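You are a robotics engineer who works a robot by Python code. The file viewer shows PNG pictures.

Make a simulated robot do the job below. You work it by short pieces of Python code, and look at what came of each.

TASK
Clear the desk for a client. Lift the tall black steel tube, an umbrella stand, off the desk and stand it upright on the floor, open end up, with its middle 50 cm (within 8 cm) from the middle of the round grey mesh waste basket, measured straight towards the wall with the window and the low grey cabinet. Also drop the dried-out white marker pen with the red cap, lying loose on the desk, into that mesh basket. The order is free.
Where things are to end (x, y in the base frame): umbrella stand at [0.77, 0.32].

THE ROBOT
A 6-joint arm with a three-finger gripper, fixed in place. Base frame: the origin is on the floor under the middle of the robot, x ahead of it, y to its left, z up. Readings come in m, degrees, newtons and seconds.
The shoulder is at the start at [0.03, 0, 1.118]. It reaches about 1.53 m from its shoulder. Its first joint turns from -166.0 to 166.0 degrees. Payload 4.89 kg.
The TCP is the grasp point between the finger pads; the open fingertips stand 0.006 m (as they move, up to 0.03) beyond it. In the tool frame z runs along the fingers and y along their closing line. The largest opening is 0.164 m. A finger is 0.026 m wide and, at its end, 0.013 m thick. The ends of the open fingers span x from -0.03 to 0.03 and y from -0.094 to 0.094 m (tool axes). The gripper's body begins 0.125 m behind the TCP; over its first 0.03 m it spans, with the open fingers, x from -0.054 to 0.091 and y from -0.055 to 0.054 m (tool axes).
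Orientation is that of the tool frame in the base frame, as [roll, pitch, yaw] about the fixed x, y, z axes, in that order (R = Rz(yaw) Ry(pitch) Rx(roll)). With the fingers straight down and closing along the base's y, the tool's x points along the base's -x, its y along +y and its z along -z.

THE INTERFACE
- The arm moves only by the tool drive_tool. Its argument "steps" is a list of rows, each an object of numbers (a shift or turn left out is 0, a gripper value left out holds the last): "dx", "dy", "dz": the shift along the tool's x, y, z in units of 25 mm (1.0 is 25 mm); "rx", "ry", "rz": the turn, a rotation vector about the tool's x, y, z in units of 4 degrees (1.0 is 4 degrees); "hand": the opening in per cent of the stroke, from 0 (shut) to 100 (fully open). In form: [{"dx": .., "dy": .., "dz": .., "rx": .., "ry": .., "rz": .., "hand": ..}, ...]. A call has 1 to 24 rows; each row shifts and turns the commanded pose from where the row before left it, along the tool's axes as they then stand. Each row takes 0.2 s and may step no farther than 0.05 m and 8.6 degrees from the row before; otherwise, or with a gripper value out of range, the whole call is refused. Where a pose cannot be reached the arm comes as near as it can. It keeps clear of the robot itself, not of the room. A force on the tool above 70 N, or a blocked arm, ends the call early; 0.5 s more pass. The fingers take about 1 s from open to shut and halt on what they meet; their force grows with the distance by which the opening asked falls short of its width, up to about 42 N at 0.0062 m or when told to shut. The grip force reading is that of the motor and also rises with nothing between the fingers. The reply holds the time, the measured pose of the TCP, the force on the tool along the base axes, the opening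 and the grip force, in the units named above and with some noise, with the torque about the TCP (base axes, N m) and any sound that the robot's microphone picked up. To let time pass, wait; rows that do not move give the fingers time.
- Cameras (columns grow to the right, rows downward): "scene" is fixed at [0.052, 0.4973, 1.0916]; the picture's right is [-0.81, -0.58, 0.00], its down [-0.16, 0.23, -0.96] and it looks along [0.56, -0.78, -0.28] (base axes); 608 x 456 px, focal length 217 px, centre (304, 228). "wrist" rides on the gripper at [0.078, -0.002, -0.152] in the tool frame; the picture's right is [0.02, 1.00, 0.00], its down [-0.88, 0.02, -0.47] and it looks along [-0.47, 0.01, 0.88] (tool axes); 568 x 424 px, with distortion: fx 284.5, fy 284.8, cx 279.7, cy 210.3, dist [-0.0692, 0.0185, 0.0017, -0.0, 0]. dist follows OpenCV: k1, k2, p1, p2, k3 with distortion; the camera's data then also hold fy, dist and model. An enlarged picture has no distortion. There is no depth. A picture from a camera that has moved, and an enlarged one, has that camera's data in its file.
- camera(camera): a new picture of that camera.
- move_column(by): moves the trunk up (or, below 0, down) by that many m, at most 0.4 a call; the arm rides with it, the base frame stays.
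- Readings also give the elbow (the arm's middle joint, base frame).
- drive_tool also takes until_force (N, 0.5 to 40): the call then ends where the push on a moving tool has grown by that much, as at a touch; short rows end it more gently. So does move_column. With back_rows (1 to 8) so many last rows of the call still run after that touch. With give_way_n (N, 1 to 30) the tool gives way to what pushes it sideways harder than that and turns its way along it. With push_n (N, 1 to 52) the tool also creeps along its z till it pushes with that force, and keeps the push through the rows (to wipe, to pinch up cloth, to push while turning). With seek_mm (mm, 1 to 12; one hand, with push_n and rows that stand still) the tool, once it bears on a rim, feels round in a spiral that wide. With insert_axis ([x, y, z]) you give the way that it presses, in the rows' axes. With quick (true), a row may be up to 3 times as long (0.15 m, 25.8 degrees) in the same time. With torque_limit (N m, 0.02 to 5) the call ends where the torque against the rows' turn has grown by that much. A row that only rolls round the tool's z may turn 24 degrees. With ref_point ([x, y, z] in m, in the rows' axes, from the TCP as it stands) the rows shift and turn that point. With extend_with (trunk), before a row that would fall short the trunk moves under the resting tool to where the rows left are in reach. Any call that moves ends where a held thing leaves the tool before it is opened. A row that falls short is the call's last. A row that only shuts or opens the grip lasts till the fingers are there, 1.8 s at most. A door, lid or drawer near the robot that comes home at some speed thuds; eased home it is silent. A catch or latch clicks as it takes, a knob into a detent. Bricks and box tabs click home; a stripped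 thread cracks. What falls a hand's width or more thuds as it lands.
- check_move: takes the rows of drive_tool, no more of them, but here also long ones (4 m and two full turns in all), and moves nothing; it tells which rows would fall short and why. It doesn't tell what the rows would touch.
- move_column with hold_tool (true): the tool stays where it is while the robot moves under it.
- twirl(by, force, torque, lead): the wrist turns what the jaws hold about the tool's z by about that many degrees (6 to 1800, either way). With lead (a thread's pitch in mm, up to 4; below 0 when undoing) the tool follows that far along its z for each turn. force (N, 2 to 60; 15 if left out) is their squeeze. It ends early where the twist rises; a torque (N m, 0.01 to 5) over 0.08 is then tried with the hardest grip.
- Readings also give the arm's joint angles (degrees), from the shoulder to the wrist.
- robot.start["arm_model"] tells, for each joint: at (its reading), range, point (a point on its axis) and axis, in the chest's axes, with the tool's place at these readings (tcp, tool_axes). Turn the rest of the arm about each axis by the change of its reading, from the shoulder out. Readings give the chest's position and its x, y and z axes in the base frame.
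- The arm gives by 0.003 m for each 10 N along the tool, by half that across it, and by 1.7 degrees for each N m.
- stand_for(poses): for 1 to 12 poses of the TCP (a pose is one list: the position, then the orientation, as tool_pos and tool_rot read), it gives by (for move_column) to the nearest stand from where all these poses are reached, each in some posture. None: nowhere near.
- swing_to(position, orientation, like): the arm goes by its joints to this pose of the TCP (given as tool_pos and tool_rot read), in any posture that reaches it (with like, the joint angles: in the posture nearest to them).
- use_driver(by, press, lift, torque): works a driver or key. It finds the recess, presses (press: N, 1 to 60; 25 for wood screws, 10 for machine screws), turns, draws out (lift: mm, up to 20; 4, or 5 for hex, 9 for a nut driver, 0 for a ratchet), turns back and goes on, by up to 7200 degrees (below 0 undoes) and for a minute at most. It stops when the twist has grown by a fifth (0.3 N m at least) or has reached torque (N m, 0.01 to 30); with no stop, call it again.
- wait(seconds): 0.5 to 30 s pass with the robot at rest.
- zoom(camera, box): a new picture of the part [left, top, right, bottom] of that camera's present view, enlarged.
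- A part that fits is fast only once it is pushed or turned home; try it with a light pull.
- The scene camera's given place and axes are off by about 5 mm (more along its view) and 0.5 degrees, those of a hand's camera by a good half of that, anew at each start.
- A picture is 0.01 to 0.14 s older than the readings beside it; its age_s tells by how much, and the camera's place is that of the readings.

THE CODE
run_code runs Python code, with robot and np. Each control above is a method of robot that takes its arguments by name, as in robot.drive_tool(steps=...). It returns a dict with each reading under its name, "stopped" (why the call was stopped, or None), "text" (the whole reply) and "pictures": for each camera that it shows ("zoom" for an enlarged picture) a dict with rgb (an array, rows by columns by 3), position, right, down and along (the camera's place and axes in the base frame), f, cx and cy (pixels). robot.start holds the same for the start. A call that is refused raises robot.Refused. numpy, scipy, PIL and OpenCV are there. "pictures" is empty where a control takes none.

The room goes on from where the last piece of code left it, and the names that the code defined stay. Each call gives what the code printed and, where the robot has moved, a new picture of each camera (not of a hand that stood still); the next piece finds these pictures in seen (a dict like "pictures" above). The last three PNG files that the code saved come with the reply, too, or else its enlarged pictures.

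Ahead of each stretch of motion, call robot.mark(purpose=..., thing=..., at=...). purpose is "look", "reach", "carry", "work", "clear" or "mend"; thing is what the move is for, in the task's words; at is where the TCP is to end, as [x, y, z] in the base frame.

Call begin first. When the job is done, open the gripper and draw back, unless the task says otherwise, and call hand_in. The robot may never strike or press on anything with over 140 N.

Request:
begin()

```text
The code runs in /workdir/runs/start0.
time: 0.0
tool_pos: [0.5984, 0.2362, 1.1467]
tool_rot: [-180.0, 0.1, -180.0]
contact_force: [0.8, 0.1, -0.8]
moment: [0.0, 0.0, -0.02]
gripper_width: 0.1639
grip_force: 0.0
joint angles: [-22.5, 3.6, 0.0, 119.2, 0.0, 90.0, 22.5]
elbow: [0.0644, 0.0129, 1.7094]
trunk travel left (down, up): [-0.165, 0.225]
chest position: [0.0001, -0.0006, 1.1178]
chest axes: [[1.0, 0.0004, 0.0], [-0.0004, 1.0, 0.0], [0.0, 0.0, 1.0]]
at 0 s; pictures: scene, wrist
```

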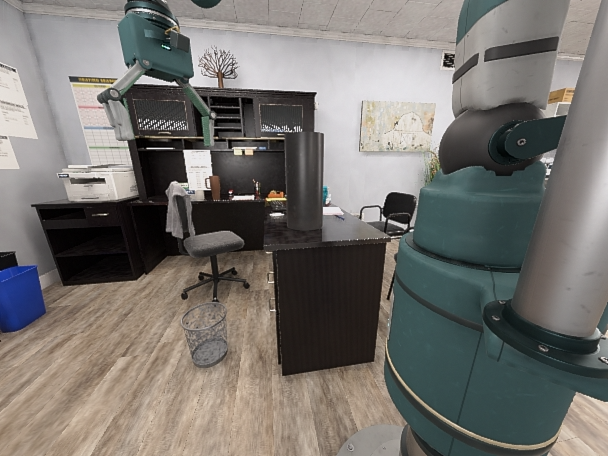

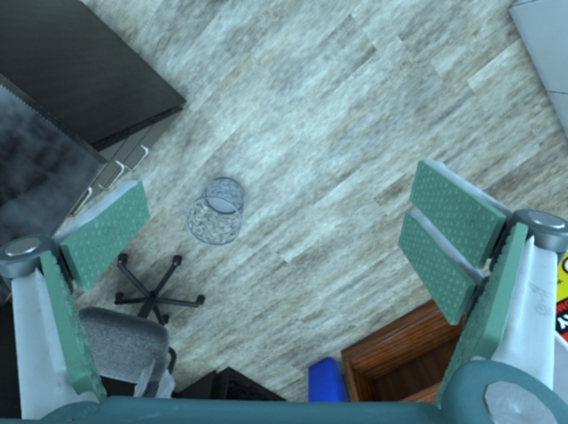

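```python
import numpy as np, cv2
from PIL import Image
print(robot.start.keys())
for k,v in robot.start.items():
    if k!='pictures': print(k,v)
for c,p in robot.start['pictures'].items():
    print(c,{k:v for k,v in p.items() if k!='rgb'})
z1=robot.zoom(camera='scene',box=[240,120,410,260])
z2=robot.zoom(camera='scene',box=[160,280,280,380])
z3=robot.zoom(camera='scene',box=[260,185,360,260])
print(z1['text'])
```

```text
dict_keys(['stopped', 'text', 'time', 'tool_pos', 'tool_rot', 'contact_force', 'moment', 'gripper_width', 'grip_force', 'joint angles', 'elbow', 'trunk travel left (down, up)', 'chest position', 'chest axes', 'pictures', 'arm_model'])
stopped None
text time: 0.0
tool_pos: [0.5984, 0.2362, 1.1467]
tool_rot: [-180.0, 0.1, -180.0]
contact_force: [0.8, 0.1, -0.8]
moment: [0.0, 0.0, -0.02]
gripper_width: 0.1639
grip_force: 0.0
joint angles: [-22.5, 3.6, 0.0, 119.2, 0.0, 90.0, 22.5]
elbow: [0.0644, 0.0129, 1.7094]
trunk travel left (down, up): [-0.165, 0.225]
chest position: [0.0001, -0.0006, 1.1178]
chest axes: [[1.0, 0.0004, 0.0], [-0.0004, 1.0, 0.0], [0.0, 0.0, 1.0]]
time 0.0
tool_pos [0.5984, 0.2362, 1.1467]
tool_rot [-180.0, 0.1, -180.0]
contact_force [0.8, 0.1, -0.8]
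moment [0.0, 0.0, -0.02]
gripper_width 0.1639
grip_force 0.0
joint angles [-22.5, 3.6, 0.0, 119.2, 0.0, 90.0, 22.5]
elbow [0.0644, 0.0129, 1.7094]
trunk travel left (down, up) [-0.165, 0.225]
chest position [0.0001, -0.0006, 1.1178]
chest axes [[1.0, 0.0004, 0.0], [-0.0004, 1.0, 0.0], [0.0, 0.0, 1.0]]
arm_model {'at': [-22.52, 3.58, 0.0, 119.19, 0.0, 90.0, 22.49], 'range': [[-164.0, 164.0], [-52.0, 84.0], [0.0, 0.0], [28.0, 167.0], [-164.0, 164.0], [-115.0, 115.0], [-172.0, 172.0]], 'point': [[0.03, 0.0, -0.178], [0.03, 0.0, 0.0], [0.0403, 0.0042, 0.1775], [0.0642, 0.0142, 0.5916], [0.5055, 0.1971, 0.3248], [0.5979, 0.2354, 0.3248], [0.5979, 0.2354, 0.2598]], 'axis': [[0.0, 0.0, -1.0], [0.0, 0.0, 0.0], [0.0, 0.0, 0.0], [0.0, 0.0, 0.0], [0.9238, 0.383, 0.0], [-0.383, 0.9238, -0.0001], [0.0, -0.0001, -1.0]], 'slides': [False, False, False, False, False, False, False], 'tcp': [0.5979, 0.2354, 0.0278], 'tool_axes': [[-1.0, -0.0004, 0.0], [-0.0004, 1.0, -0.0001], [0.0, -0.0001, -1.0]]}
scene {'position': array([0.052 , 0.4973, 1.0916]), 'right': array([-0.814 , -0.5808,  0.    ]), 'down': array([-0.1611,  0.2258, -0.9608]), 'along': array([ 0.558 , -0.7821, -0.2774]), 'f': 217.1, 'cx': 304.0, 'cy': 228.0, 'age_s': 0.042}
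wrist {'position': array([0.5202, 0.2359, 1.2982]), 'right': array([-2.170e-02,  9.997e-01,  4.000e-04]), 'down': array([0.8808, 0.0188, 0.4732]), 'along': array([ 0.473 ,  0.0106, -0.881 ]), 'f': 284.5, 'cx': 279.7, 'cy': 210.3, 'fy': 284.8, 'dist': array([-0.0692,  0.0185,  0.0017, -0.    ,  0.    ]), 'model': 'radial', 'age_s': 0.036}
3.26 times; it has an f, cx and cy of its own
at 0 s; pictures: 002_zoom.png, 003_zoom.png, 004_zoom.png
```

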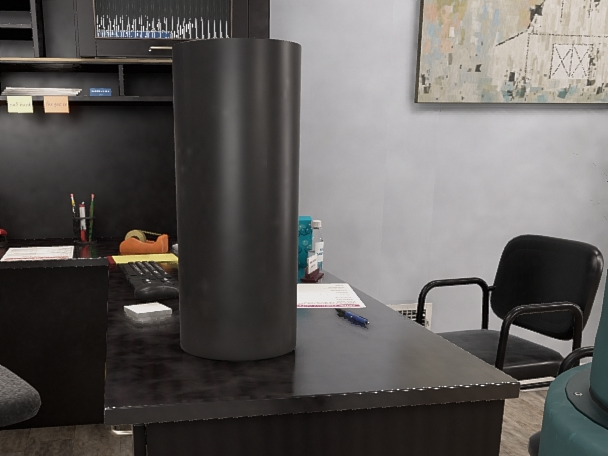

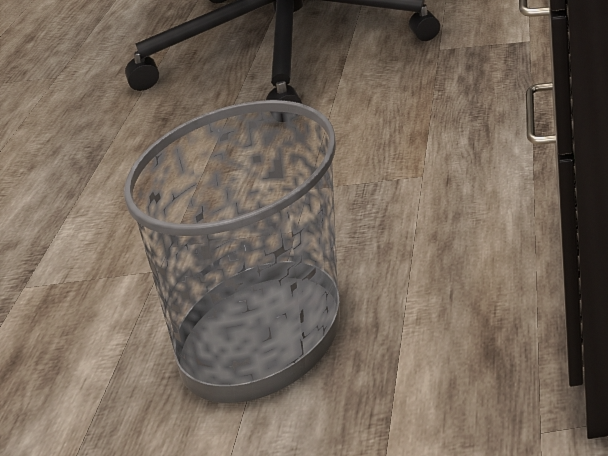

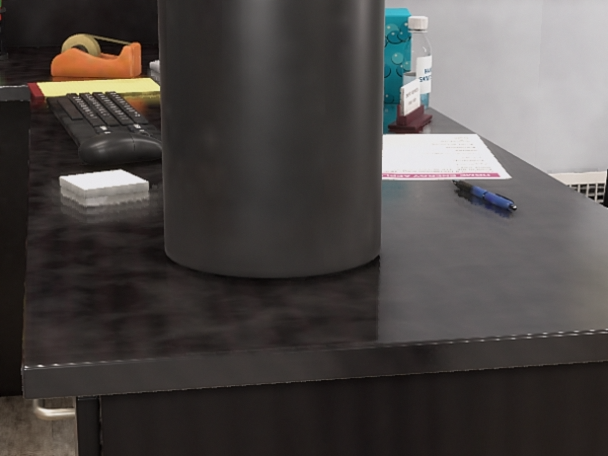

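```python
from scipy.spatial.transform import Rotation as Rot
def ray(p,u,v):
    if p.get('dist') is not None:
        K=np.array([[p['f'],0,p['cx']],[0,p.get('fy',p['f']),p['cy']],[0,0,1]])
        x,y=cv2.undistortPoints(np.array([[[u,v]]],float),K,np.array(p['dist'],float))[0,0]
    else:
        x=(u-p['cx'])/p['f']; y=(v-p['cy'])/p.get('fy',p['f'])
    d=np.array(p['right'])*x+np.array(p['down'])*y+np.array(p['along'])
    return np.array(p['position']),d/np.linalg.norm(d)
def onz(p,u,v,z):
    o,d=ray(p,u,v); return o+d*(z-o[2])/d[2]
def proj(p,X):
    X=np.atleast_2d(X)-p['position']
    c=np.stack([X@p['right'],X@p['down'],X@p['along']],1)
    K=np.array([[p['f'],0,p['cx']],[0,p.get('fy',p['f']),p['cy']],[0,0,1]])
    d=p.get('dist'); d=np.zeros(5) if d is None else np.array(d,float)
    return cv2.projectPoints(c,np.zeros(3),np.zeros(3),K,d)[0][:,0]
def tri(*rays):
    A=np.zeros((3,3));b=np.zeros(3)
    for o,d in rays:
        M=np.eye(3)-np.outer(d,d);A+=M;b+=M@o
    X=np.linalg.solve(A,b)
    return X,[np.linalg.norm(np.cross(X-o,d)) for o,d in rays]
np.set_printoptions(precision=4,suppress=True)
S0=robot.start['pictures']['scene'];W0=robot.start['pictures']['wrist']
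Z1,Z2,Z3=[z['pictures']['zoom'] for z in (z1,z2,z3)]
print({k:v for k,v in Z1.items() if k!='rgb'})
print('desk foot',onz(S0,283,376,0),onz(S0,375,361,0),onz(W0,185,101,0))
print('desk corner',tri(ray(Z3,23,366),ray(W0,107,161)))
print('basket base',onz(Z2,258,335,0),onz(W0,224,195,0))
print('basket top',tri(ray(Z2,232,165),ray(W0,214,219)))
w1=robot.zoom(camera='wrist',box=[160,160,280,260])
w2=robot.zoom(camera='wrist',box=[0,60,200,260])
z4=robot.zoom(camera='scene',box=[270,115,340,165])
```

```text
{'position': array([0.052 , 0.4973, 1.0916]), 'right': array([-0.814 , -0.5808,  0.    ]), 'down': array([-0.1611,  0.2258, -0.9608]), 'along': array([ 0.558 , -0.7821, -0.2774]), 'f': 707.0, 'cx': 235.6, 'cy': 351.8, 'age_s': 0.042}
desk foot [ 0.6689 -0.1724  0.    ] [ 0.2954 -0.5536  0.    ] [ 0.6852 -0.1729  0.    ]
desk corner (array([ 0.7012, -0.11  ,  0.7618]), [np.float64(0.003921203088655937), np.float64(0.003921203088655947)])
basket base [ 1.1239 -0.0269  0.    ] [ 1.1356 -0.0315  0.    ]
basket top (array([ 1.1209, -0.0257,  0.2678]), [np.float64(0.0007320146458165856), np.float64(0.0007320146458167247)])
at 0 s; pictures: 005_zoom.png, 006_zoom.png, 007_zoom.png
```

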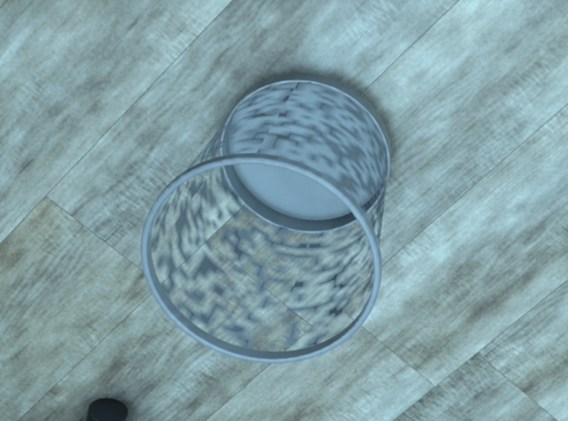

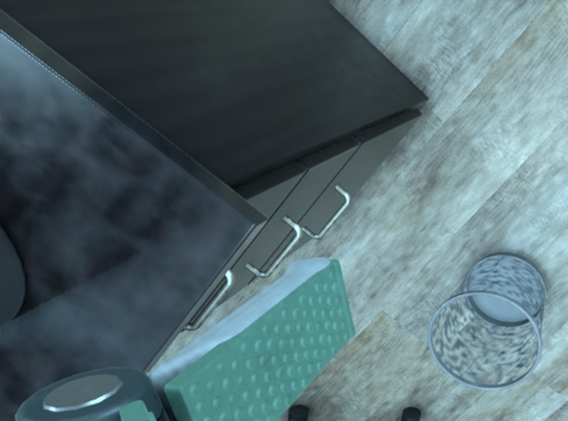

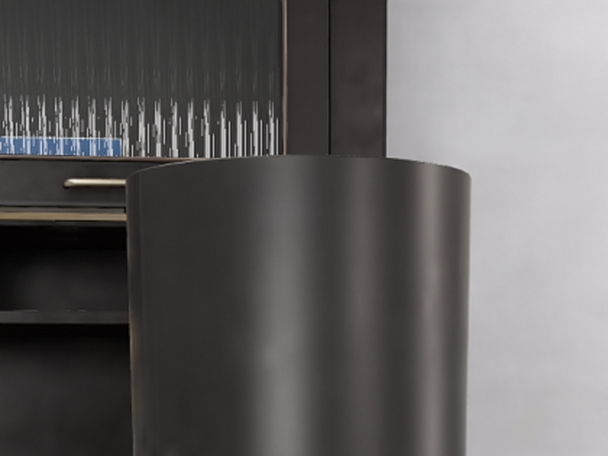

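```python
Z4=z4['pictures']['zoom'];WZ1=w1['pictures']['zoom'];WZ2=w2['pictures']['zoom']
print('corner',tri(ray(Z3,23,366),ray(WZ2,253,225)))
for zd in (0.75,0.76,0.77):
    print(zd,'front',onz(Z3,273,278,zd),'L',onz(Z3,164,250,zd),'R',onz(Z3,380,250,zd),'wrist edge',onz(WZ2,24,283,zd),onz(WZ2,0,226,zd),onz(WZ2,0,325,zd))
    print(' desk corners',onz(Z1,105,408,zd),onz(Z1,519,382,zd),onz(WZ2,253,225,zd))
# silhouette
def az(p,u,v):
    o,d=ray(p,u,v); return np.degrees(np.arctan2(d[1],d[0])), np.degrees(np.arctan2(d[2],np.hypot(d[0],d[1])))
print(az(Z3,164,240),az(Z3,380,240),az(Z3,158,10),az(Z3,385,10),az(Z4,126,185),az(Z4,471,185),az(Z4,300,155))
print('basket rim',[onz(WZ1,*q,0.268) for q in [(142,250),(381,265),(260,155),(265,363)]])
```

```text
corner (array([ 0.7122, -0.1242,  0.7562]), [np.float64(0.0010190349676851157), np.float64(0.0010190349676850673)])
0.75 front [ 0.7041 -0.4251  0.75  ] L [ 0.8431 -0.4402  0.75  ] R [ 0.674  -0.5608  0.75  ] wrist edge [ 0.7852 -0.3901  0.75  ] [ 0.7215 -0.3843  0.75  ] [ 0.8375 -0.4411  0.75  ]
 desk corners [ 0.7236 -0.137   0.75  ] [ 0.2932 -0.5811  0.75  ] [ 0.7149 -0.1273  0.75  ]
0.76 front [ 0.685  -0.3981  0.76  ] L [ 0.82   -0.4127  0.76  ] R [ 0.6558 -0.5299  0.76  ] wrist edge [ 0.7803 -0.3787  0.76  ] [ 0.7178 -0.373   0.76  ] [ 0.8318 -0.4288  0.76  ]
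 desk corners [ 0.704  -0.1184  0.76  ] [ 0.2861 -0.5495  0.76  ] [ 0.7114 -0.1207  0.76  ]
0.77 front [ 0.6659 -0.3711  0.77  ] L [ 0.7968 -0.3853  0.77  ] R [ 0.6376 -0.4989  0.77  ] wrist edge [ 0.7755 -0.3673  0.77  ] [ 0.7142 -0.3617  0.77  ] [ 0.826  -0.4164  0.77  ]
 desk corners [ 0.6843 -0.0998  0.77  ] [ 0.2791 -0.5179  0.77  ] [ 0.7078 -0.1141  0.77  ]
(np.float64(-49.84858121528276), np.float64(-15.12855948284516)) (np.float64(-59.54033306356514), np.float64(-15.119897216750626)) (np.float64(-49.81384220325414), np.float64(-5.301527158262693)) (np.float64(-59.51337591975831), np.float64(-5.298842844713395)) (np.float64(-49.7385100103117), np.float64(7.052894502451457)) (np.float64(-59.42738556438912), np.float64(7.051008521577176)) (np.float64(-54.625291210402295), np.float64(7.843001602964383))
basket rim [array([ 1.1249, -0.1467,  0.268 ]), array([1.1373, 0.0929, 0.268 ]), array([ 1.0163, -0.0187,  0.268 ]), array([ 1.261 , -0.0351,  0.268 ])]
at 0 s; pictures: none, as the robot has not moved
```

```python
def Rof(rpy): return Rot.from_euler('xyz',rpy,degrees=True)
cmd={'p':np.array(robot.start['tool_pos']),'R':Rof(robot.start['tool_rot']),'h':100.}
def rows_from(poses,p0=None,R0=None):
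    p=cmd['p'].copy() if p0 is None else p0; R=cmd['R'] if R0 is None else R0
    rows=[]
    for q,Q,h in poses:
        d=R.inv().apply(q-p)/0.025; r=(R.inv()*Q).as_rotvec(degrees=True)/4
        row=dict(dx=float(d[0]),dy=float(d[1]),dz=float(d[2]),rx=float(r[0]),ry=float(r[1]),rz=float(r[2]))
        if h is not None: row['hand']=float(h)
        rows.append(row);p=q;R=Q
    return rows
def bez(P,t):
    P=[np.array(x,float)[None,:]*np.ones((len(t),1)) for x in P]
    while len(P)>1: P=[a*(1-t[:,None])+b*t[:,None] for a,b in zip(P,P[1:])]
    return P[0]
def path(ctrl,R1=None,h1=None,n=None,vmax=0.04,wmax=6,ramp=3,p0=None,R0=None):
    p0=cmd['p'] if p0 is None else p0; R0=cmd['R'] if R0 is None else R0
    R1=R0 if R1 is None else R1
    t=np.linspace(0,1,400);C=bez([p0]+list(ctrl),t)
    s=np.r_[0,np.cumsum(np.linalg.norm(np.diff(C,axis=0),axis=1))];L=s[-1]
    rv=(R0.inv()*R1).as_rotvec(); A=np.degrees(np.linalg.norm(rv))
    if n is None: n=int(np.ceil(max(L/vmax,A/wmax)))+ramp-1
    w=np.array([min(1,(i+1)/ramp,(n-i)/ramp) for i in range(n)]);u=np.cumsum(w)/w.sum()
    out=[]
    for x in u:
        q=np.array([np.interp(x*L,s,C[:,k]) for k in range(3)]) if L>1e-9 else p0.copy()
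        out.append((q,R0*Rot.from_rotvec(rv*x),None if h1 is None else cmd['h']+(h1-cmd['h'])*x))
    return out
def go(poses,**kw):
    r=robot.drive_tool(steps=rows_from(poses),**kw)
    if r['stopped'] is None:
        cmd['p']=poses[-1][0].copy();cmd['R']=poses[-1][1]
    else:
        cmd['p']=np.array(r['tool_pos']);cmd['R']=Rof(r['tool_rot'])
    for q in poses:
        if q[2] is not None: cmd['h']=q[2]
    print(r['text']);print('cmd',cmd['p'],cmd['R'].as_euler('xyz',degrees=True))
    return r
Rdown=Rof([180,0,180])
P=path([[0.63,0.10,1.36],[0.74,-0.30,1.36]],Rdown,55)
print(len(P),robot.check_move(steps=rows_from(P))['text'])
print(robot.stand_for(poses=[[0.745,-0.38,1.36,180,0,180],[0.745,-0.38,1.2,180,0,180],[0.77,0.42,0.44,180,0,180],[1.125,-0.03,0.33,180,0,180]])['text'])
z=robot.zoom(camera='scene',box=[80,0,240,160])
```

```text
18 every row is in reach
by: None
at 0 s; pictures: scene, wrist, 010_zoom.png
```

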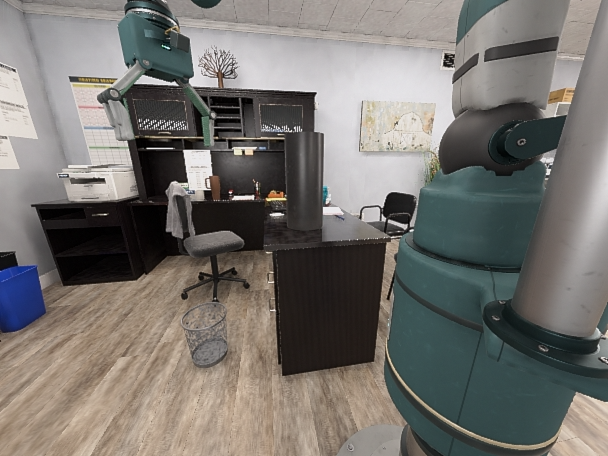

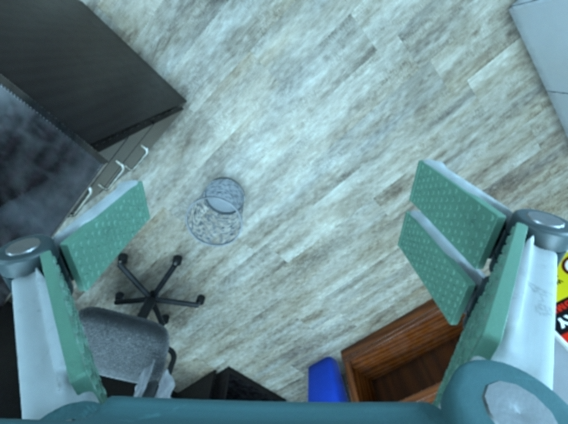

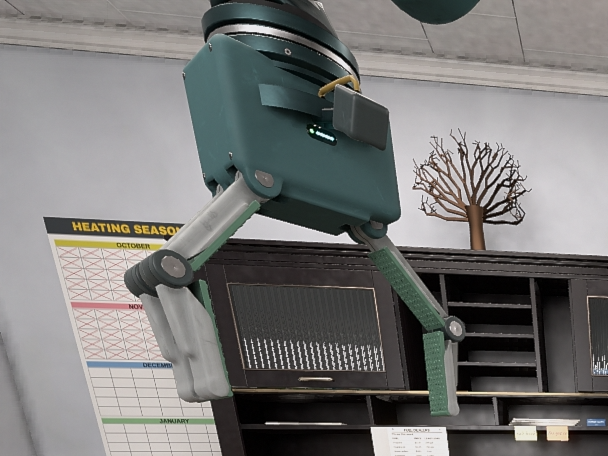

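```python
for ps in ([[0.745,-0.38,1.36,180,0,180]],[[0.745,-0.38,1.2,180,0,180]],[[0.77,0.42,0.44,180,0,180]],[[1.125,-0.03,0.33,180,0,180]],[[1.125,-0.03,0.33,180,15,180]],[[1.125,-0.03,0.33,180,-15,180]],[[0.9,-0.7,0.78,180,0,180]],[[1.0,-0.85,0.78,180,0,180]],[[0.745,-0.38,1.33,180,0,180],[0.77,0.42,0.44,180,0,180]]):
    print(ps,robot.stand_for(poses=ps)['text'])
print(Rof([180,15,180]).as_matrix())
P=[(np.array(x),Rdown,None) for x in ([0.745,-0.38,1.36],[0.745,-0.38,1.2],[0.77,0.3,1.25],[0.77,0.42,0.44])]
print(robot.check_move(steps=rows_from(P))['text'])
P=[(np.array(x),Rdown,None) for x in ([1.125,-0.03,0.8],[1.125,-0.03,0.33])]
print(robot.check_move(steps=rows_from(P))['text'])
```

```text
[[0.745, -0.38, 1.36, 180, 0, 180]] by: 0.0
[[0.745, -0.38, 1.2, 180, 0, 180]] by: 0.0
[[0.77, 0.42, 0.44, 180, 0, 180]] by: 0.0
[[1.125, -0.03, 0.33, 180, 0, 180]] by: None
[[1.125, -0.03, 0.33, 180, 15, 180]] by: None
[[1.125, -0.03, 0.33, 180, -15, 180]] by: None
[[0.9, -0.7, 0.78, 180, 0, 180]] by: 0.0
[[1.0, -0.85, 0.78, 180, 0, 180]] by: None
[[0.745, -0.38, 1.33, 180, 0, 180], [0.77, 0.42, 0.44, 180, 0, 180]] by: 0.0
[[-0.9659  0.      0.2588]
 [ 0.      1.      0.    ]
 [-0.2588  0.     -0.9659]]
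every row is in reach
would fall short: row 2 (row 2: joint 2 at its end (1 is at the shoulder); short by 0.186 m and 0.0 degrees; no clear posture reaches the last pose from here; with extend_with the robot looks for a place from which the rows are in reach)
at 0 s; pictures: scene, wrist
```

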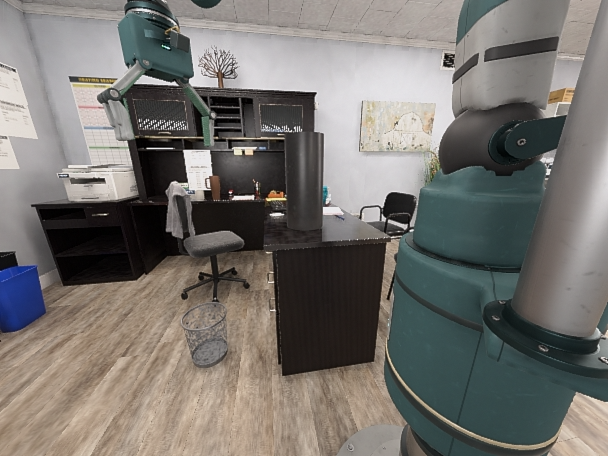

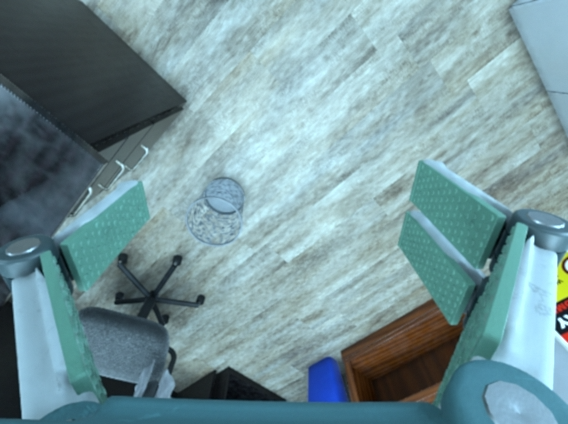

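```python
robot.mark(purpose='reach',thing='umbrella stand',at=[0.745,-0.38,1.205])
P=path([[0.66,0.05,1.37],[0.74,-0.30,1.39],[0.745,-0.38,1.32]],Rdown,55,vmax=0.045)
print(len(P))
r=go(P)
```

```text
18
time: 4.1
tool_pos: [0.7452, -0.3818, 1.3193]
tool_rot: [179.6, -0.3, 179.9]
contact_force: [0.6, -0.3, -0.4]
moment: [0.0, 0.05, -0.01]
gripper_width: 0.0914
grip_force: 0.1
joint angles: [28.2, 16.7, 0.0, 97.3, 0.2, 90.4, -28.2]
elbow: [0.1791, -0.0813, 1.6842]
joints allow a turn about the tool's z of: [200.0, -140.0]
trunk travel left (down, up): [-0.165, 0.225]
chest position: [0.0002, -0.0006, 1.1178]
chest axes: [[1.0, -0.0001, -0.0001], [0.0001, 1.0, 0.0], [0.0001, 0.0, 1.0]]
cmd [ 0.745 -0.38   1.32 ] [180.   0. 180.]
at 4 s; pictures: scene, wrist
```

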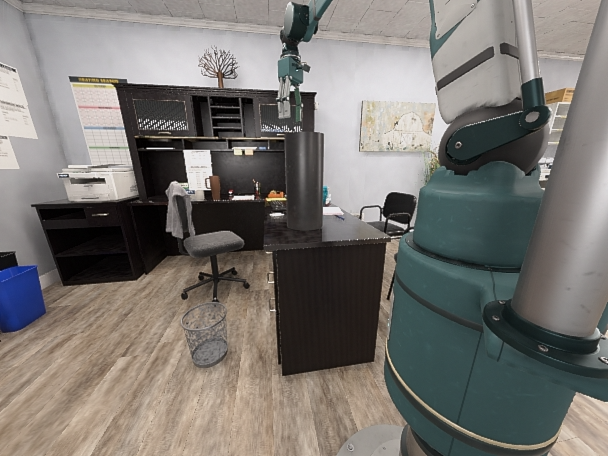

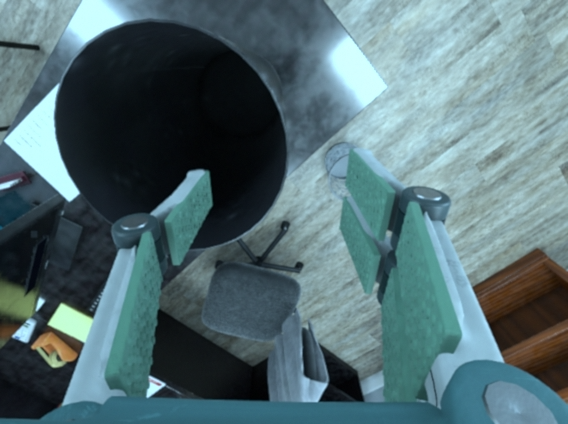

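```python
W1=seen['wrist']
WZ3=robot.zoom(camera='wrist',box=[20,0,340,260])['pictures']['zoom']
im=(255*(WZ3['rgb']/255.)**0.55).astype(np.uint8)
Image.fromarray(im).resize((im.shape[1]*2,im.shape[0]*2),Image.LANCZOS).save('a.png')
pts=[(55,115),(70,62),(100,33),(150,19),(200,30),(245,59),(275,102),(287,150),(279,193),(250,230),(215,246),(80,193),(62,158)]
from scipy.optimize import least_squares
for zt in (1.235,1.243,1.25):
    Q=np.array([onz(W1,*q,zt) for q in pts])
    s=least_squares(lambda x:np.hypot(Q[:,0]-x[0],Q[:,1]-x[1])-x[2],[.75,-.48,.1]);print(zt,s.x,np.abs(s.fun).max())
```

```text
1.235 [ 0.7407 -0.4733  0.1   ] 0.0007188760461517563
1.243 [ 0.7382 -0.4702  0.0967] 0.0006946714797387427
1.25 [ 0.736  -0.4676  0.0937] 0.000673492614059093
at 4 s; pictures: a.png
```

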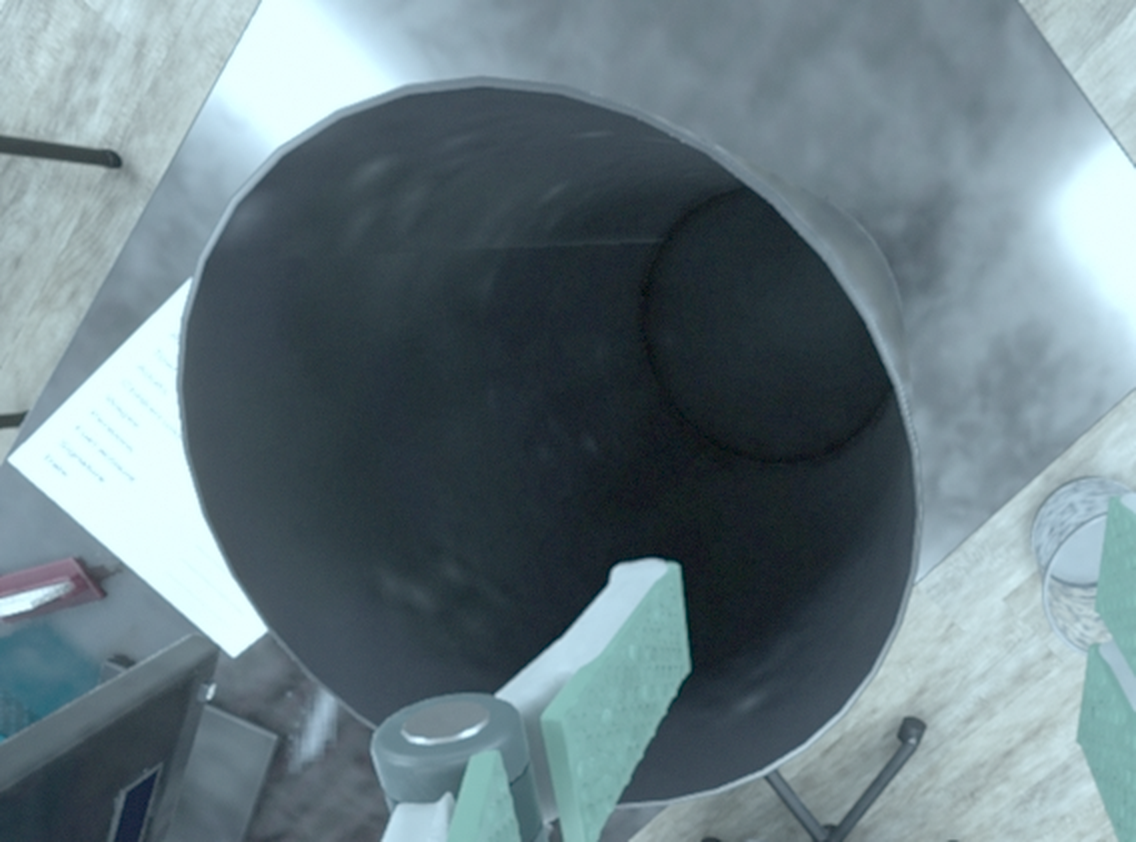

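```python
robot.mark(purpose='reach',thing='umbrella stand',at=[0.741,-0.375,1.195])
P=path([[0.741,-0.375,1.28],[0.741,-0.375,1.195]],Rdown,22,n=6,ramp=2)
P+= [(P[-1][0],Rdown,0)]
r=go(P)
z=robot.zoom(camera='scene',box=[240,70,370,240])
```

```text
time: 6.6
tool_pos: [0.739, -0.3764, 1.1951]
tool_rot: [-179.6, -0.2, 179.6]
contact_force: [-0.8, -2.5, 0.0]
moment: [0.03, 0.18, -0.27]
gripper_width: 0.0028
grip_force: 37.6
joint angles: [27.7, 18.6, 0.0, 110.2, -0.5, 90.0, -27.4]
elbow: [0.1971, -0.0877, 1.682]
joints allow a turn about the tool's z of: [200.0, -140.0]
trunk travel left (down, up): [-0.165, 0.225]
chest position: [0.0001, -0.0007, 1.1178]
chest axes: [[1.0, 0.0, 0.0], [0.0, 1.0, 0.0001], [0.0, -0.0001, 1.0]]
cmd [ 0.741 -0.375  1.195] [180.   0. 180.]
at 7 s; pictures: scene, wrist, 028_zoom.png
```

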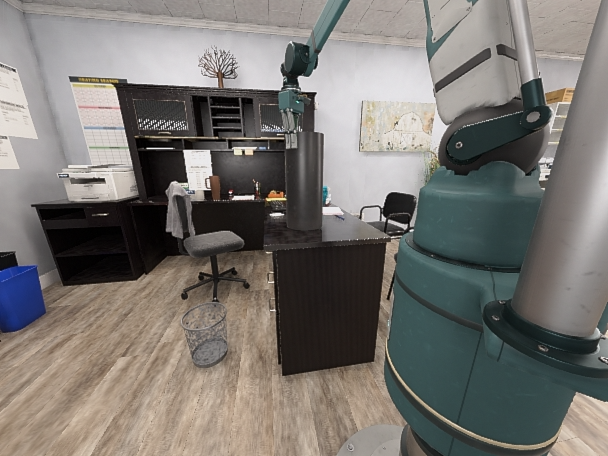

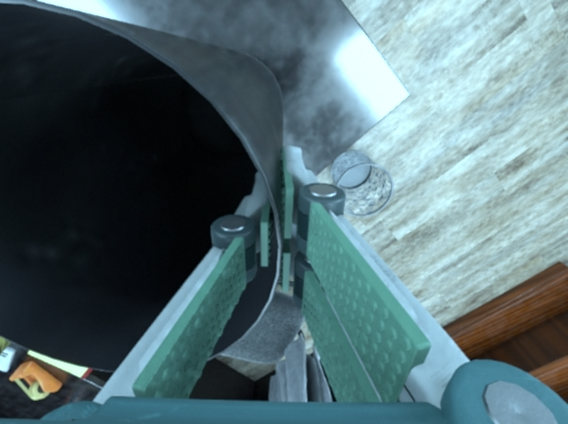

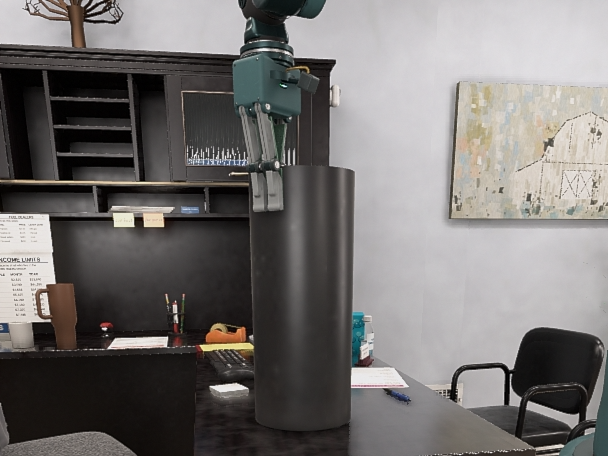

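```python
W2=seen['wrist']
robot.mark(purpose='carry',thing='umbrella stand',at=[0.77,0.42,0.44])
P=path([[0.741,-0.375,1.265]],Rdown,None,n=6,ramp=3)
r=go(P)
z=robot.zoom(camera='scene',box=[240,70,370,240])
```

```text
time: 8.3
tool_pos: [0.7442, -0.3769, 1.265]
tool_rot: [177.9, 1.0, -179.6]
contact_force: [4.8, -0.4, -17.9]
moment: [1.5, -1.51, 0.46]
gripper_width: 0.0028
grip_force: 37.4
joint angles: [28.5, 17.1, 0.0, 103.1, 2.1, 90.2, -29.0]
elbow: [0.1802, -0.0834, 1.6849]
joints allow a turn about the tool's z of: [200.0, -140.0]
trunk travel left (down, up): [-0.165, 0.225]
chest position: [0.0, -0.0003, 1.1174]
chest axes: [[1.0, 0.0, -0.0007], [0.0, 1.0, 0.0002], [0.0007, -0.0002, 1.0]]
cmd [ 0.741 -0.375  1.265] [180.   0. 180.]
at 8 s; pictures: scene, wrist, 031_zoom.png
```

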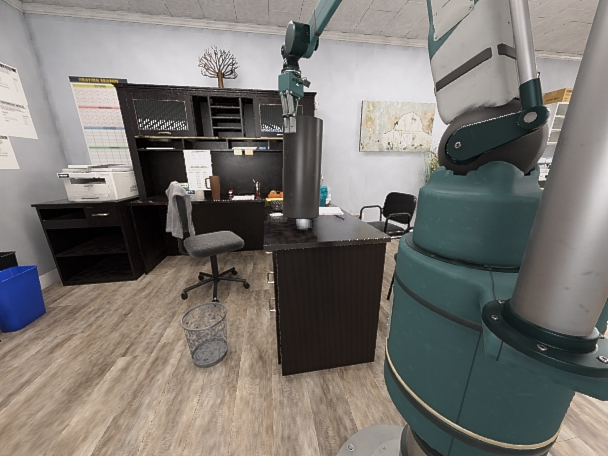

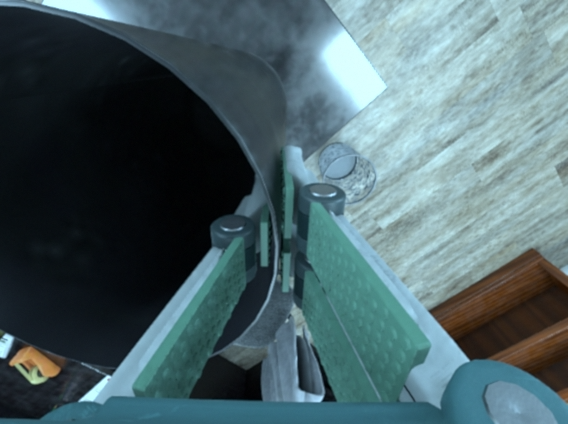

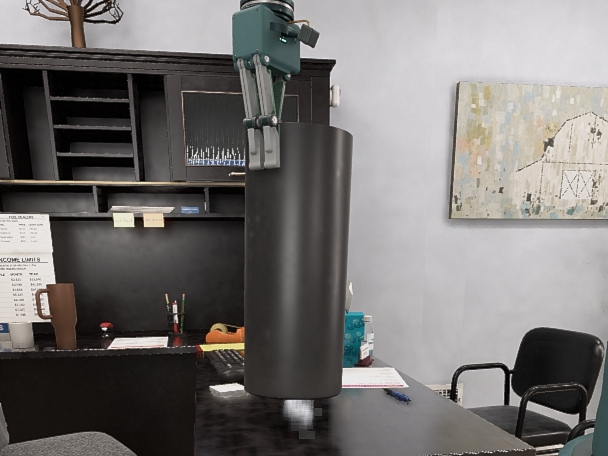

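```python
z=robot.zoom(camera='scene',box=[265,185,345,245])
r=robot.wait(seconds=0.5);print(r['text'])
z=robot.zoom(camera='scene',box=[240,70,370,240])
```

```text
time: 8.8
tool_pos: [0.7438, -0.3771, 1.2651]
tool_rot: [177.8, 1.0, -179.5]
contact_force: [5.1, -1.0, -17.1]
mean force: [-0.14, 0.16, -15.85]
moment: [1.46, -1.5, 0.45]
gripper_width: 0.0028
grip_force: 37.4
joint angles: [28.6, 17.0, 0.0, 103.1, 2.3, 90.1, -29.1]
elbow: [0.1811, -0.0825, 1.684]
trunk travel left (down, up): [-0.165, 0.225]
chest position: [-0.0001, -0.0004, 1.1174]
chest axes: [[1.0, 0.0, -0.0006], [0.0, 1.0, 0.0003], [0.0006, -0.0003, 1.0]]
at 9 s; pictures: scene, wrist, 033_zoom.png, 035_zoom.png
```

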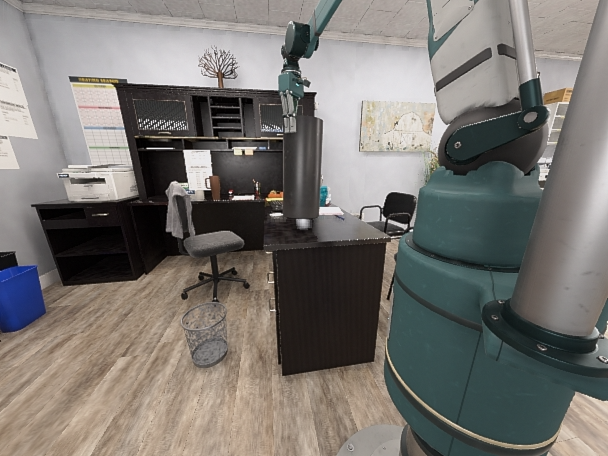

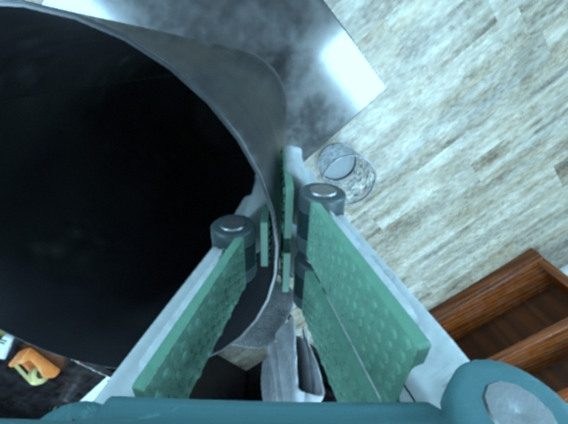

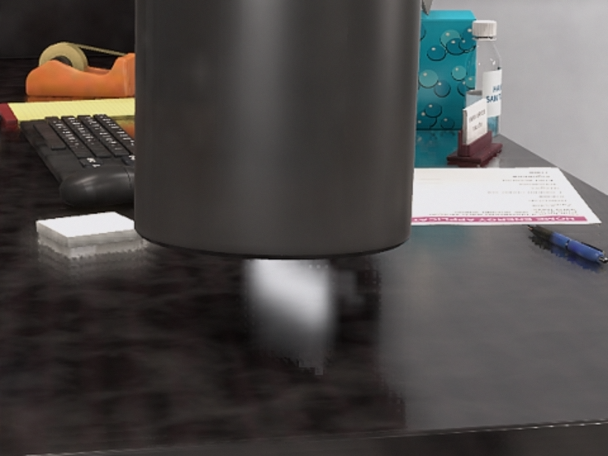

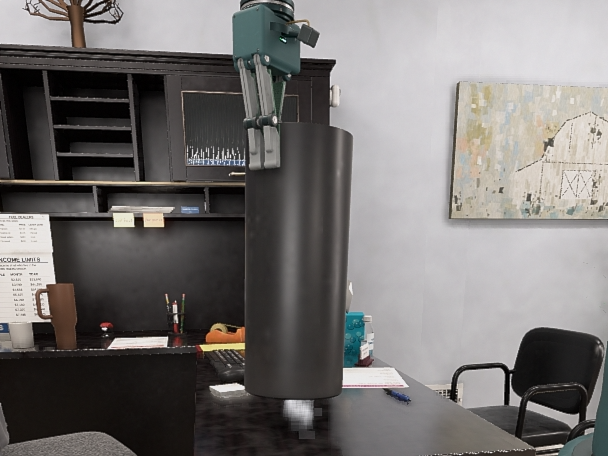

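```python
Rc=Rof([182.7,0,180])
P=path([[0.76,0.10,1.30],[0.77,0.40,1.32],[0.77,0.41,1.06]],Rc,None,n=24,ramp=4)
print(np.array([q[0] for q in P]))
print(robot.check_move(steps=rows_from(P))['text'])
r=go(P)
z5=robot.zoom(camera='scene',box=[265,175,355,243])
```

```text
[[ 0.7414 -0.3643  1.2658]
 [ 0.7423 -0.3428  1.2674]
 [ 0.7436 -0.3106  1.2697]
 [ 0.7453 -0.2676  1.2728]
 [ 0.7469 -0.2246  1.2757]
 [ 0.7486 -0.1816  1.2784]
 [ 0.7503 -0.1386  1.2808]
 [ 0.7519 -0.0956  1.2828]
 [ 0.7536 -0.0525  1.2843]
 [ 0.7552 -0.0094  1.2852]
 [ 0.7568  0.0336  1.2852]
 [ 0.7584  0.0767  1.2842]
 [ 0.76    0.1197  1.2817]
 [ 0.7616  0.1626  1.2774]
 [ 0.7631  0.2051  1.2707]
 [ 0.7646  0.247   1.2607]
 [ 0.766   0.2876  1.2462]
 [ 0.7673  0.3255  1.2258]
 [ 0.7684  0.3585  1.1982]
 [ 0.7693  0.3839  1.1635]
 [ 0.7698  0.4003  1.1238]
 [ 0.7699  0.4071  1.0922]
 [ 0.77    0.4094  1.0708]
 [ 0.77    0.41    1.06  ]]
every row is in reach
time: 14.2
tool_pos: [0.7708, 0.4094, 1.0584]
tool_rot: [-179.5, -0.4, 179.9]
contact_force: [5.3, 0.3, -17.5]
moment: [1.58, -1.3, 0.26]
gripper_width: 0.0028
grip_force: 38.1
joint angles: [-29.0, 28.3, 0.0, 121.2, -0.2, 90.6, 29.1]
elbow: [0.2741, 0.1385, 1.6397]
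joints allow a turn about the tool's z of: [140.0, -200.0]
trunk travel left (down, up): [-0.165, 0.225]
chest position: [0.0002, 0.0001, 1.1174]
chest axes: [[1.0, 0.0, -0.0009], [0.0, 1.0, -0.0002], [0.0009, 0.0002, 1.0]]
cmd [0.77 0.41 1.06] [-177.3    0.   180. ]
at 14 s; pictures: scene, wrist, 039_zoom.png
```

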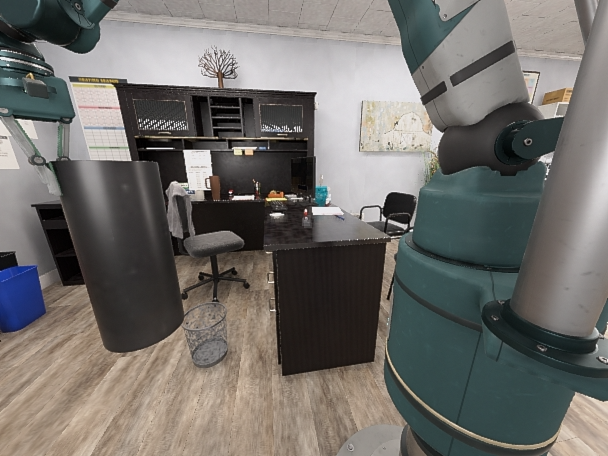

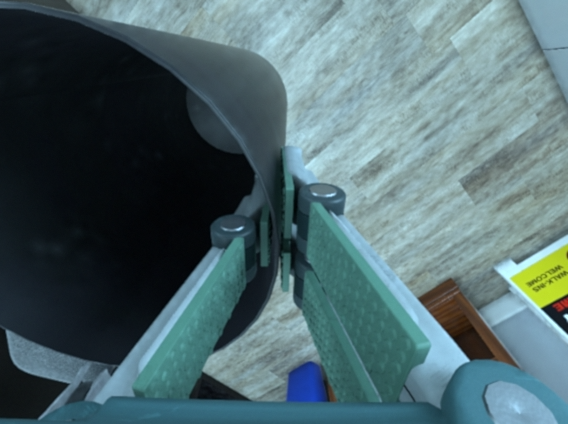

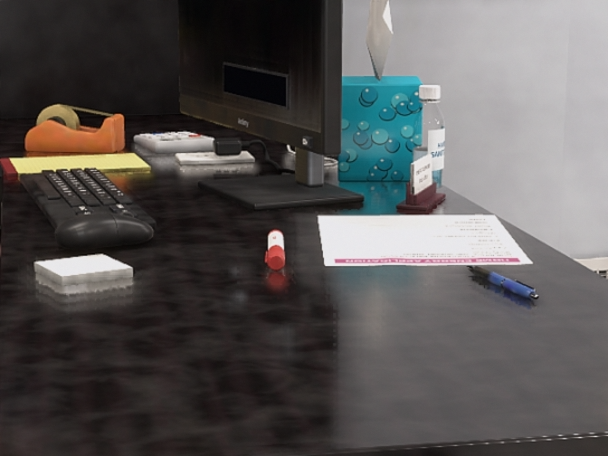

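```python
Z5=z5['pictures']['zoom'];S1=seen['scene']
Z6=robot.zoom(camera='scene',box=[20,140,260,370])['pictures']['zoom']
def circ(c,r,z): 
    a=np.linspace(0,2*np.pi,90);return np.c_[c[0]+r*np.cos(a),c[1]+r*np.sin(a),a*0+z]
def overlay(p,curves,name,s=2):
    im=cv2.resize(p['rgb'],None,fx=s,fy=s,interpolation=cv2.INTER_CUBIC)
    for C in curves:
        for q in proj(p,C): cv2.circle(im,(int(q[0]*s),int(q[1]*s)),1,(255,0,0),-1)
    Image.fromarray(im).save(name)
overlay(Z6,[circ((0.771,0.311),0.1,1.098),circ((0.771,0.311),0.1,0.62)],'a.png')
print('marker',onz(Z5,275,259,0.766),onz(Z5,275,237,0.766))
print('monitor base',onz(Z5,254,208,0.757),onz(Z5,364,200,0.757),onz(Z5,199,187,0.757))
print('paper',onz(Z5,325,265,0.757),onz(Z5,318,215,0.757))
print('kbd',onz(Z5,155,240,0.757),'pad',onz(Z5,133,279,0.757))
```

```text
marker [ 0.9086 -0.7235  0.766 ] [ 0.975  -0.8181  0.766 ]
monitor base [ 1.1291 -0.9909  0.757 ] [ 1.0456 -1.1222  0.757 ] [ 1.2855 -1.0774  0.757 ]
paper [ 0.8723 -0.7637  0.757 ] [ 1.036 -0.998  0.757]
kbd [ 1.1022 -0.7608  0.757 ] pad [ 0.9949 -0.5962  0.757 ]
at 14 s; pictures: a.png
```

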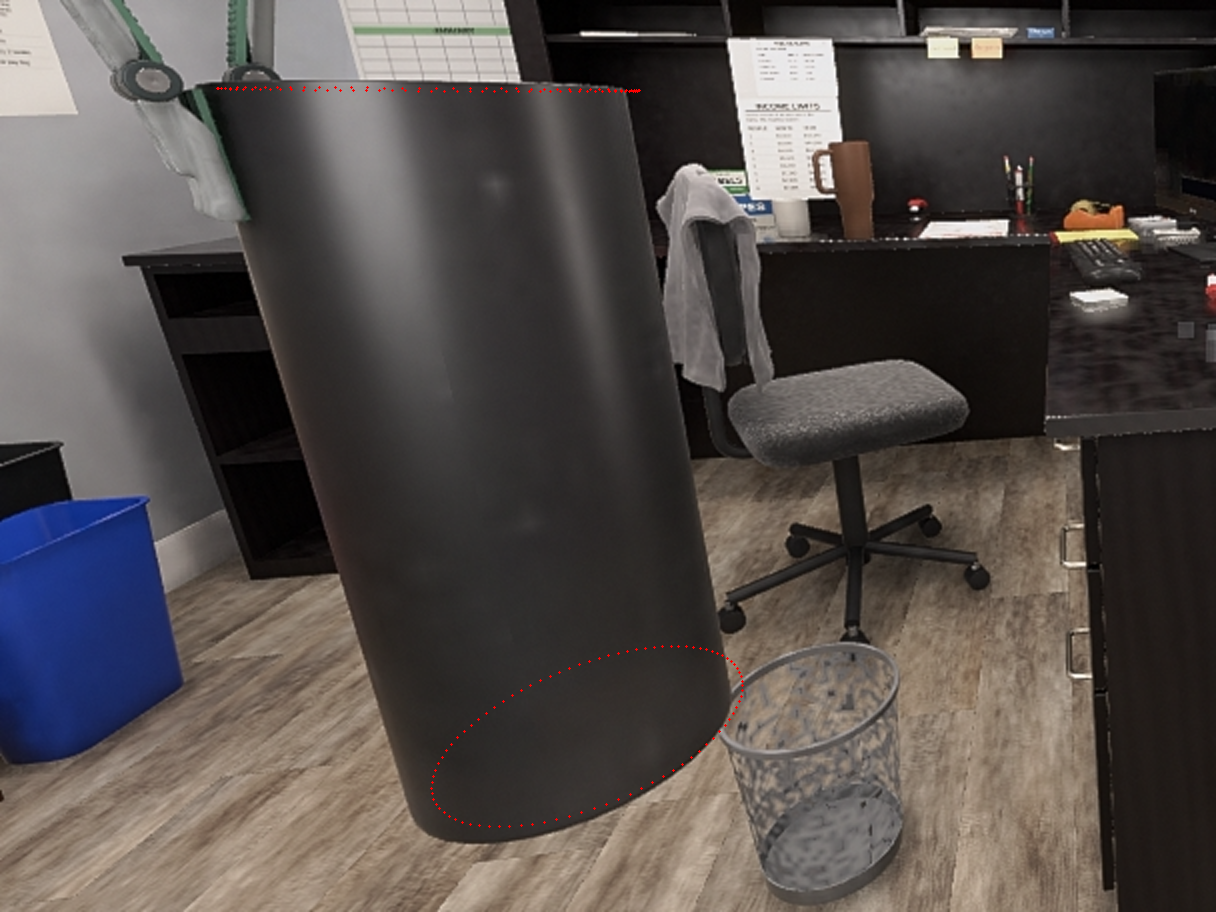

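```python
robot.mark(purpose='carry',thing='umbrella stand',at=[0.77,0.418,0.437])
P=path([[0.77,0.418,0.465]],Rc,None,vmax=0.042,ramp=4)
print(len(P),robot.check_move(steps=rows_from(P+[(np.array([0.77,0.418,0.42]),Rc,None)]))['text'])
r=go(P)
if r['stopped'] is None and r['contact_force'][2]<-10:
    P=path([[0.77,0.418,0.425]],Rof([182.0,0,180]),None,n=12,ramp=1)
    r=go(P,until_force=10)
```

```text
18 every row is in reach
time: 18.3
tool_pos: [0.7696, 0.4154, 0.4623]
tool_rot: [-178.6, -1.2, 179.6]
contact_force: [1.1, -2.8, -18.2]
moment: [1.48, -1.32, 0.15]
gripper_width: 0.0028
grip_force: 38.2
joint angles: [-29.7, 74.7, 0.0, 160.2, -0.6, 91.7, 30.0]
elbow: [0.528, 0.2825, 1.2731]
joints allow a turn about the tool's z of: [140.0, -200.0]
trunk travel left (down, up): [-0.165, 0.225]
chest position: [0.0, 0.0, 1.1175]
chest axes: [[1.0, 0.0, -0.0007], [0.0, 1.0, -0.0002], [0.0007, 0.0002, 1.0]]
cmd [0.77  0.418 0.465] [-177.3    0.   180. ]
time: 20.7
tool_pos: [0.7668, 0.4183, 0.4398]
tool_rot: [-178.3, -0.4, -179.7]
contact_force: [-0.5, -1.7, -14.1]
moment: [1.21, 0.26, -0.06]
gripper_width: 0.0028
grip_force: 37.0
joint angles: [-30.0, 76.6, 0.0, 161.4, -1.3, 91.0, 29.7]
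elbow: [0.5291, 0.2851, 1.2578]
joints allow a turn about the tool's z of: [140.0, -200.0]
trunk travel left (down, up): [-0.165, 0.225]
chest position: [-0.0005, 0.0001, 1.1174]
chest axes: [[1.0, 0.0, -0.0002], [0.0, 1.0, -0.0002], [0.0002, 0.0002, 1.0]]
stopped in row 9: the force on the tool changed by as much as was asked; the commanded pose now lies on the row's line, as far along as the tool got
cmd [0.7668 0.4183 0.4398] [-178.3   -0.4 -179.7]
at 21 s; pictures: scene, wrist
```

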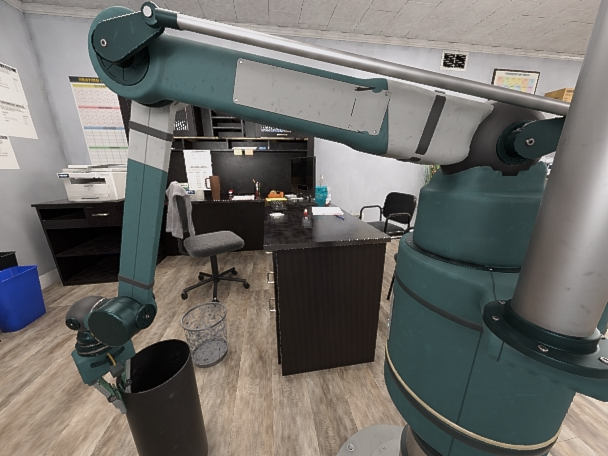

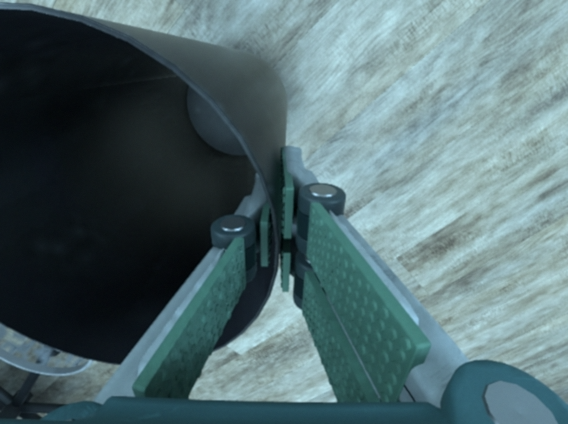

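```python
cmd['p']=np.array([0.77,0.418,0.440]);cmd['R']=Rof([182.25,0,180])
P=path([[0.77,0.414,0.436]],Rof([180.8,0,180]),None,n=3,ramp=1)
r=go(P)
```

```text
time: 21.7
tool_pos: [0.7681, 0.4143, 0.4397]
tool_rot: [-178.5, -1.0, 179.7]
contact_force: [-2.5, 2.4, -3.2]
moment: [1.15, 0.26, -0.22]
gripper_width: 0.0028
grip_force: 37.4
joint angles: [-29.6, 76.8, 0.0, 161.1, -0.7, 91.7, 29.9]
elbow: [0.5314, 0.287, 1.254]
joints allow a turn about the tool's z of: [140.0, -200.0]
trunk travel left (down, up): [-0.165, 0.225]
chest position: [-0.0005, 0.0006, 1.1183]
chest axes: [[1.0, 0.0, 0.0], [0.0, 1.0, 0.0], [0.0, 0.0, 1.0]]
cmd [0.77  0.414 0.436] [-179.2    0.  -180. ]
at 22 s; pictures: scene, wrist
```

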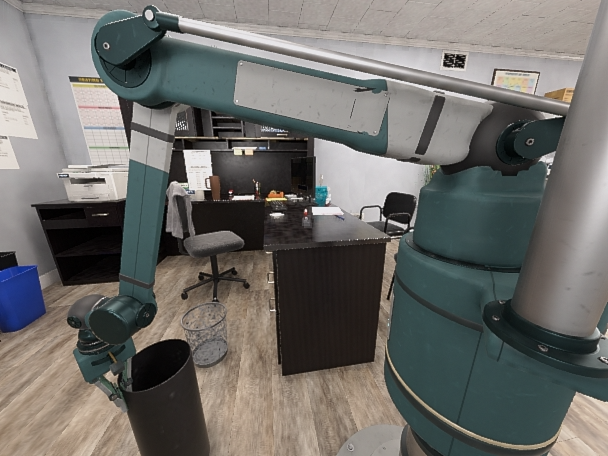

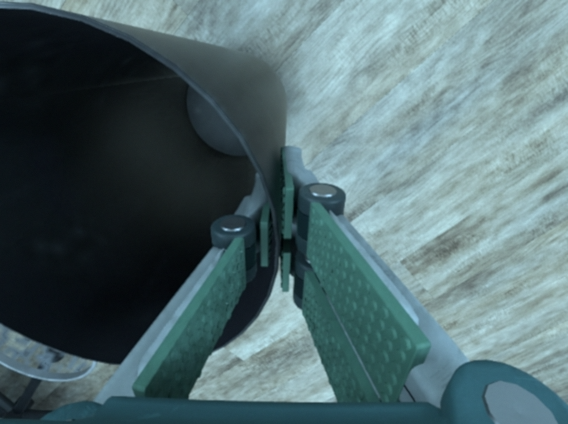

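```python
print('monitor near edge',tri(ray(Z5,332,155),ray(WZ3,105,335)))
robot.mark(purpose='clear',thing='umbrella stand',at=[0.79,0.20,0.88])
p=cmd['p'].copy();R=cmd['R']
P=[(p,R,10),(p,R,40)]
P+=path([[0.77,0.414,0.66],[0.77,0.41,0.82],[0.79,0.20,0.88]],Rof([180,0,175]),None,vmax=0.045,ramp=3)
print(len(P),robot.check_move(steps=rows_from(P))['text'])
r=go(P)
z=robot.zoom(camera='scene',box=[80,290,300,456])
```

```text
monitor near edge (array([ 0.9889, -0.9349,  0.8429]), [np.float64(0.011026719577167636), np.float64(0.011026719577167901)])
17 every row is in reach
time: 27.3
tool_pos: [0.7884, 0.1983, 0.8805]
tool_rot: [179.9, -0.1, 174.9]
contact_force: [0.1, 0.6, -0.3]
moment: [0.02, 0.04, -0.01]
gripper_width: 0.0652
grip_force: 0.0
joint angles: [-14.6, 35.1, 0.0, 141.2, 0.1, 90.1, 19.7]
elbow: [0.361, 0.0858, 1.6017]
joints allow a turn about the tool's z of: [150.0, -190.0]
trunk travel left (down, up): [-0.165, 0.225]
chest position: [-0.0004, 0.0007, 1.1183]
chest axes: [[1.0, 0.0, -0.0001], [0.0, 1.0, -0.0001], [0.0001, 0.0001, 1.0]]
cmd [0.79 0.2  0.88] [180.   0. 175.]
at 27 s; pictures: scene, wrist, 050_zoom.png
```

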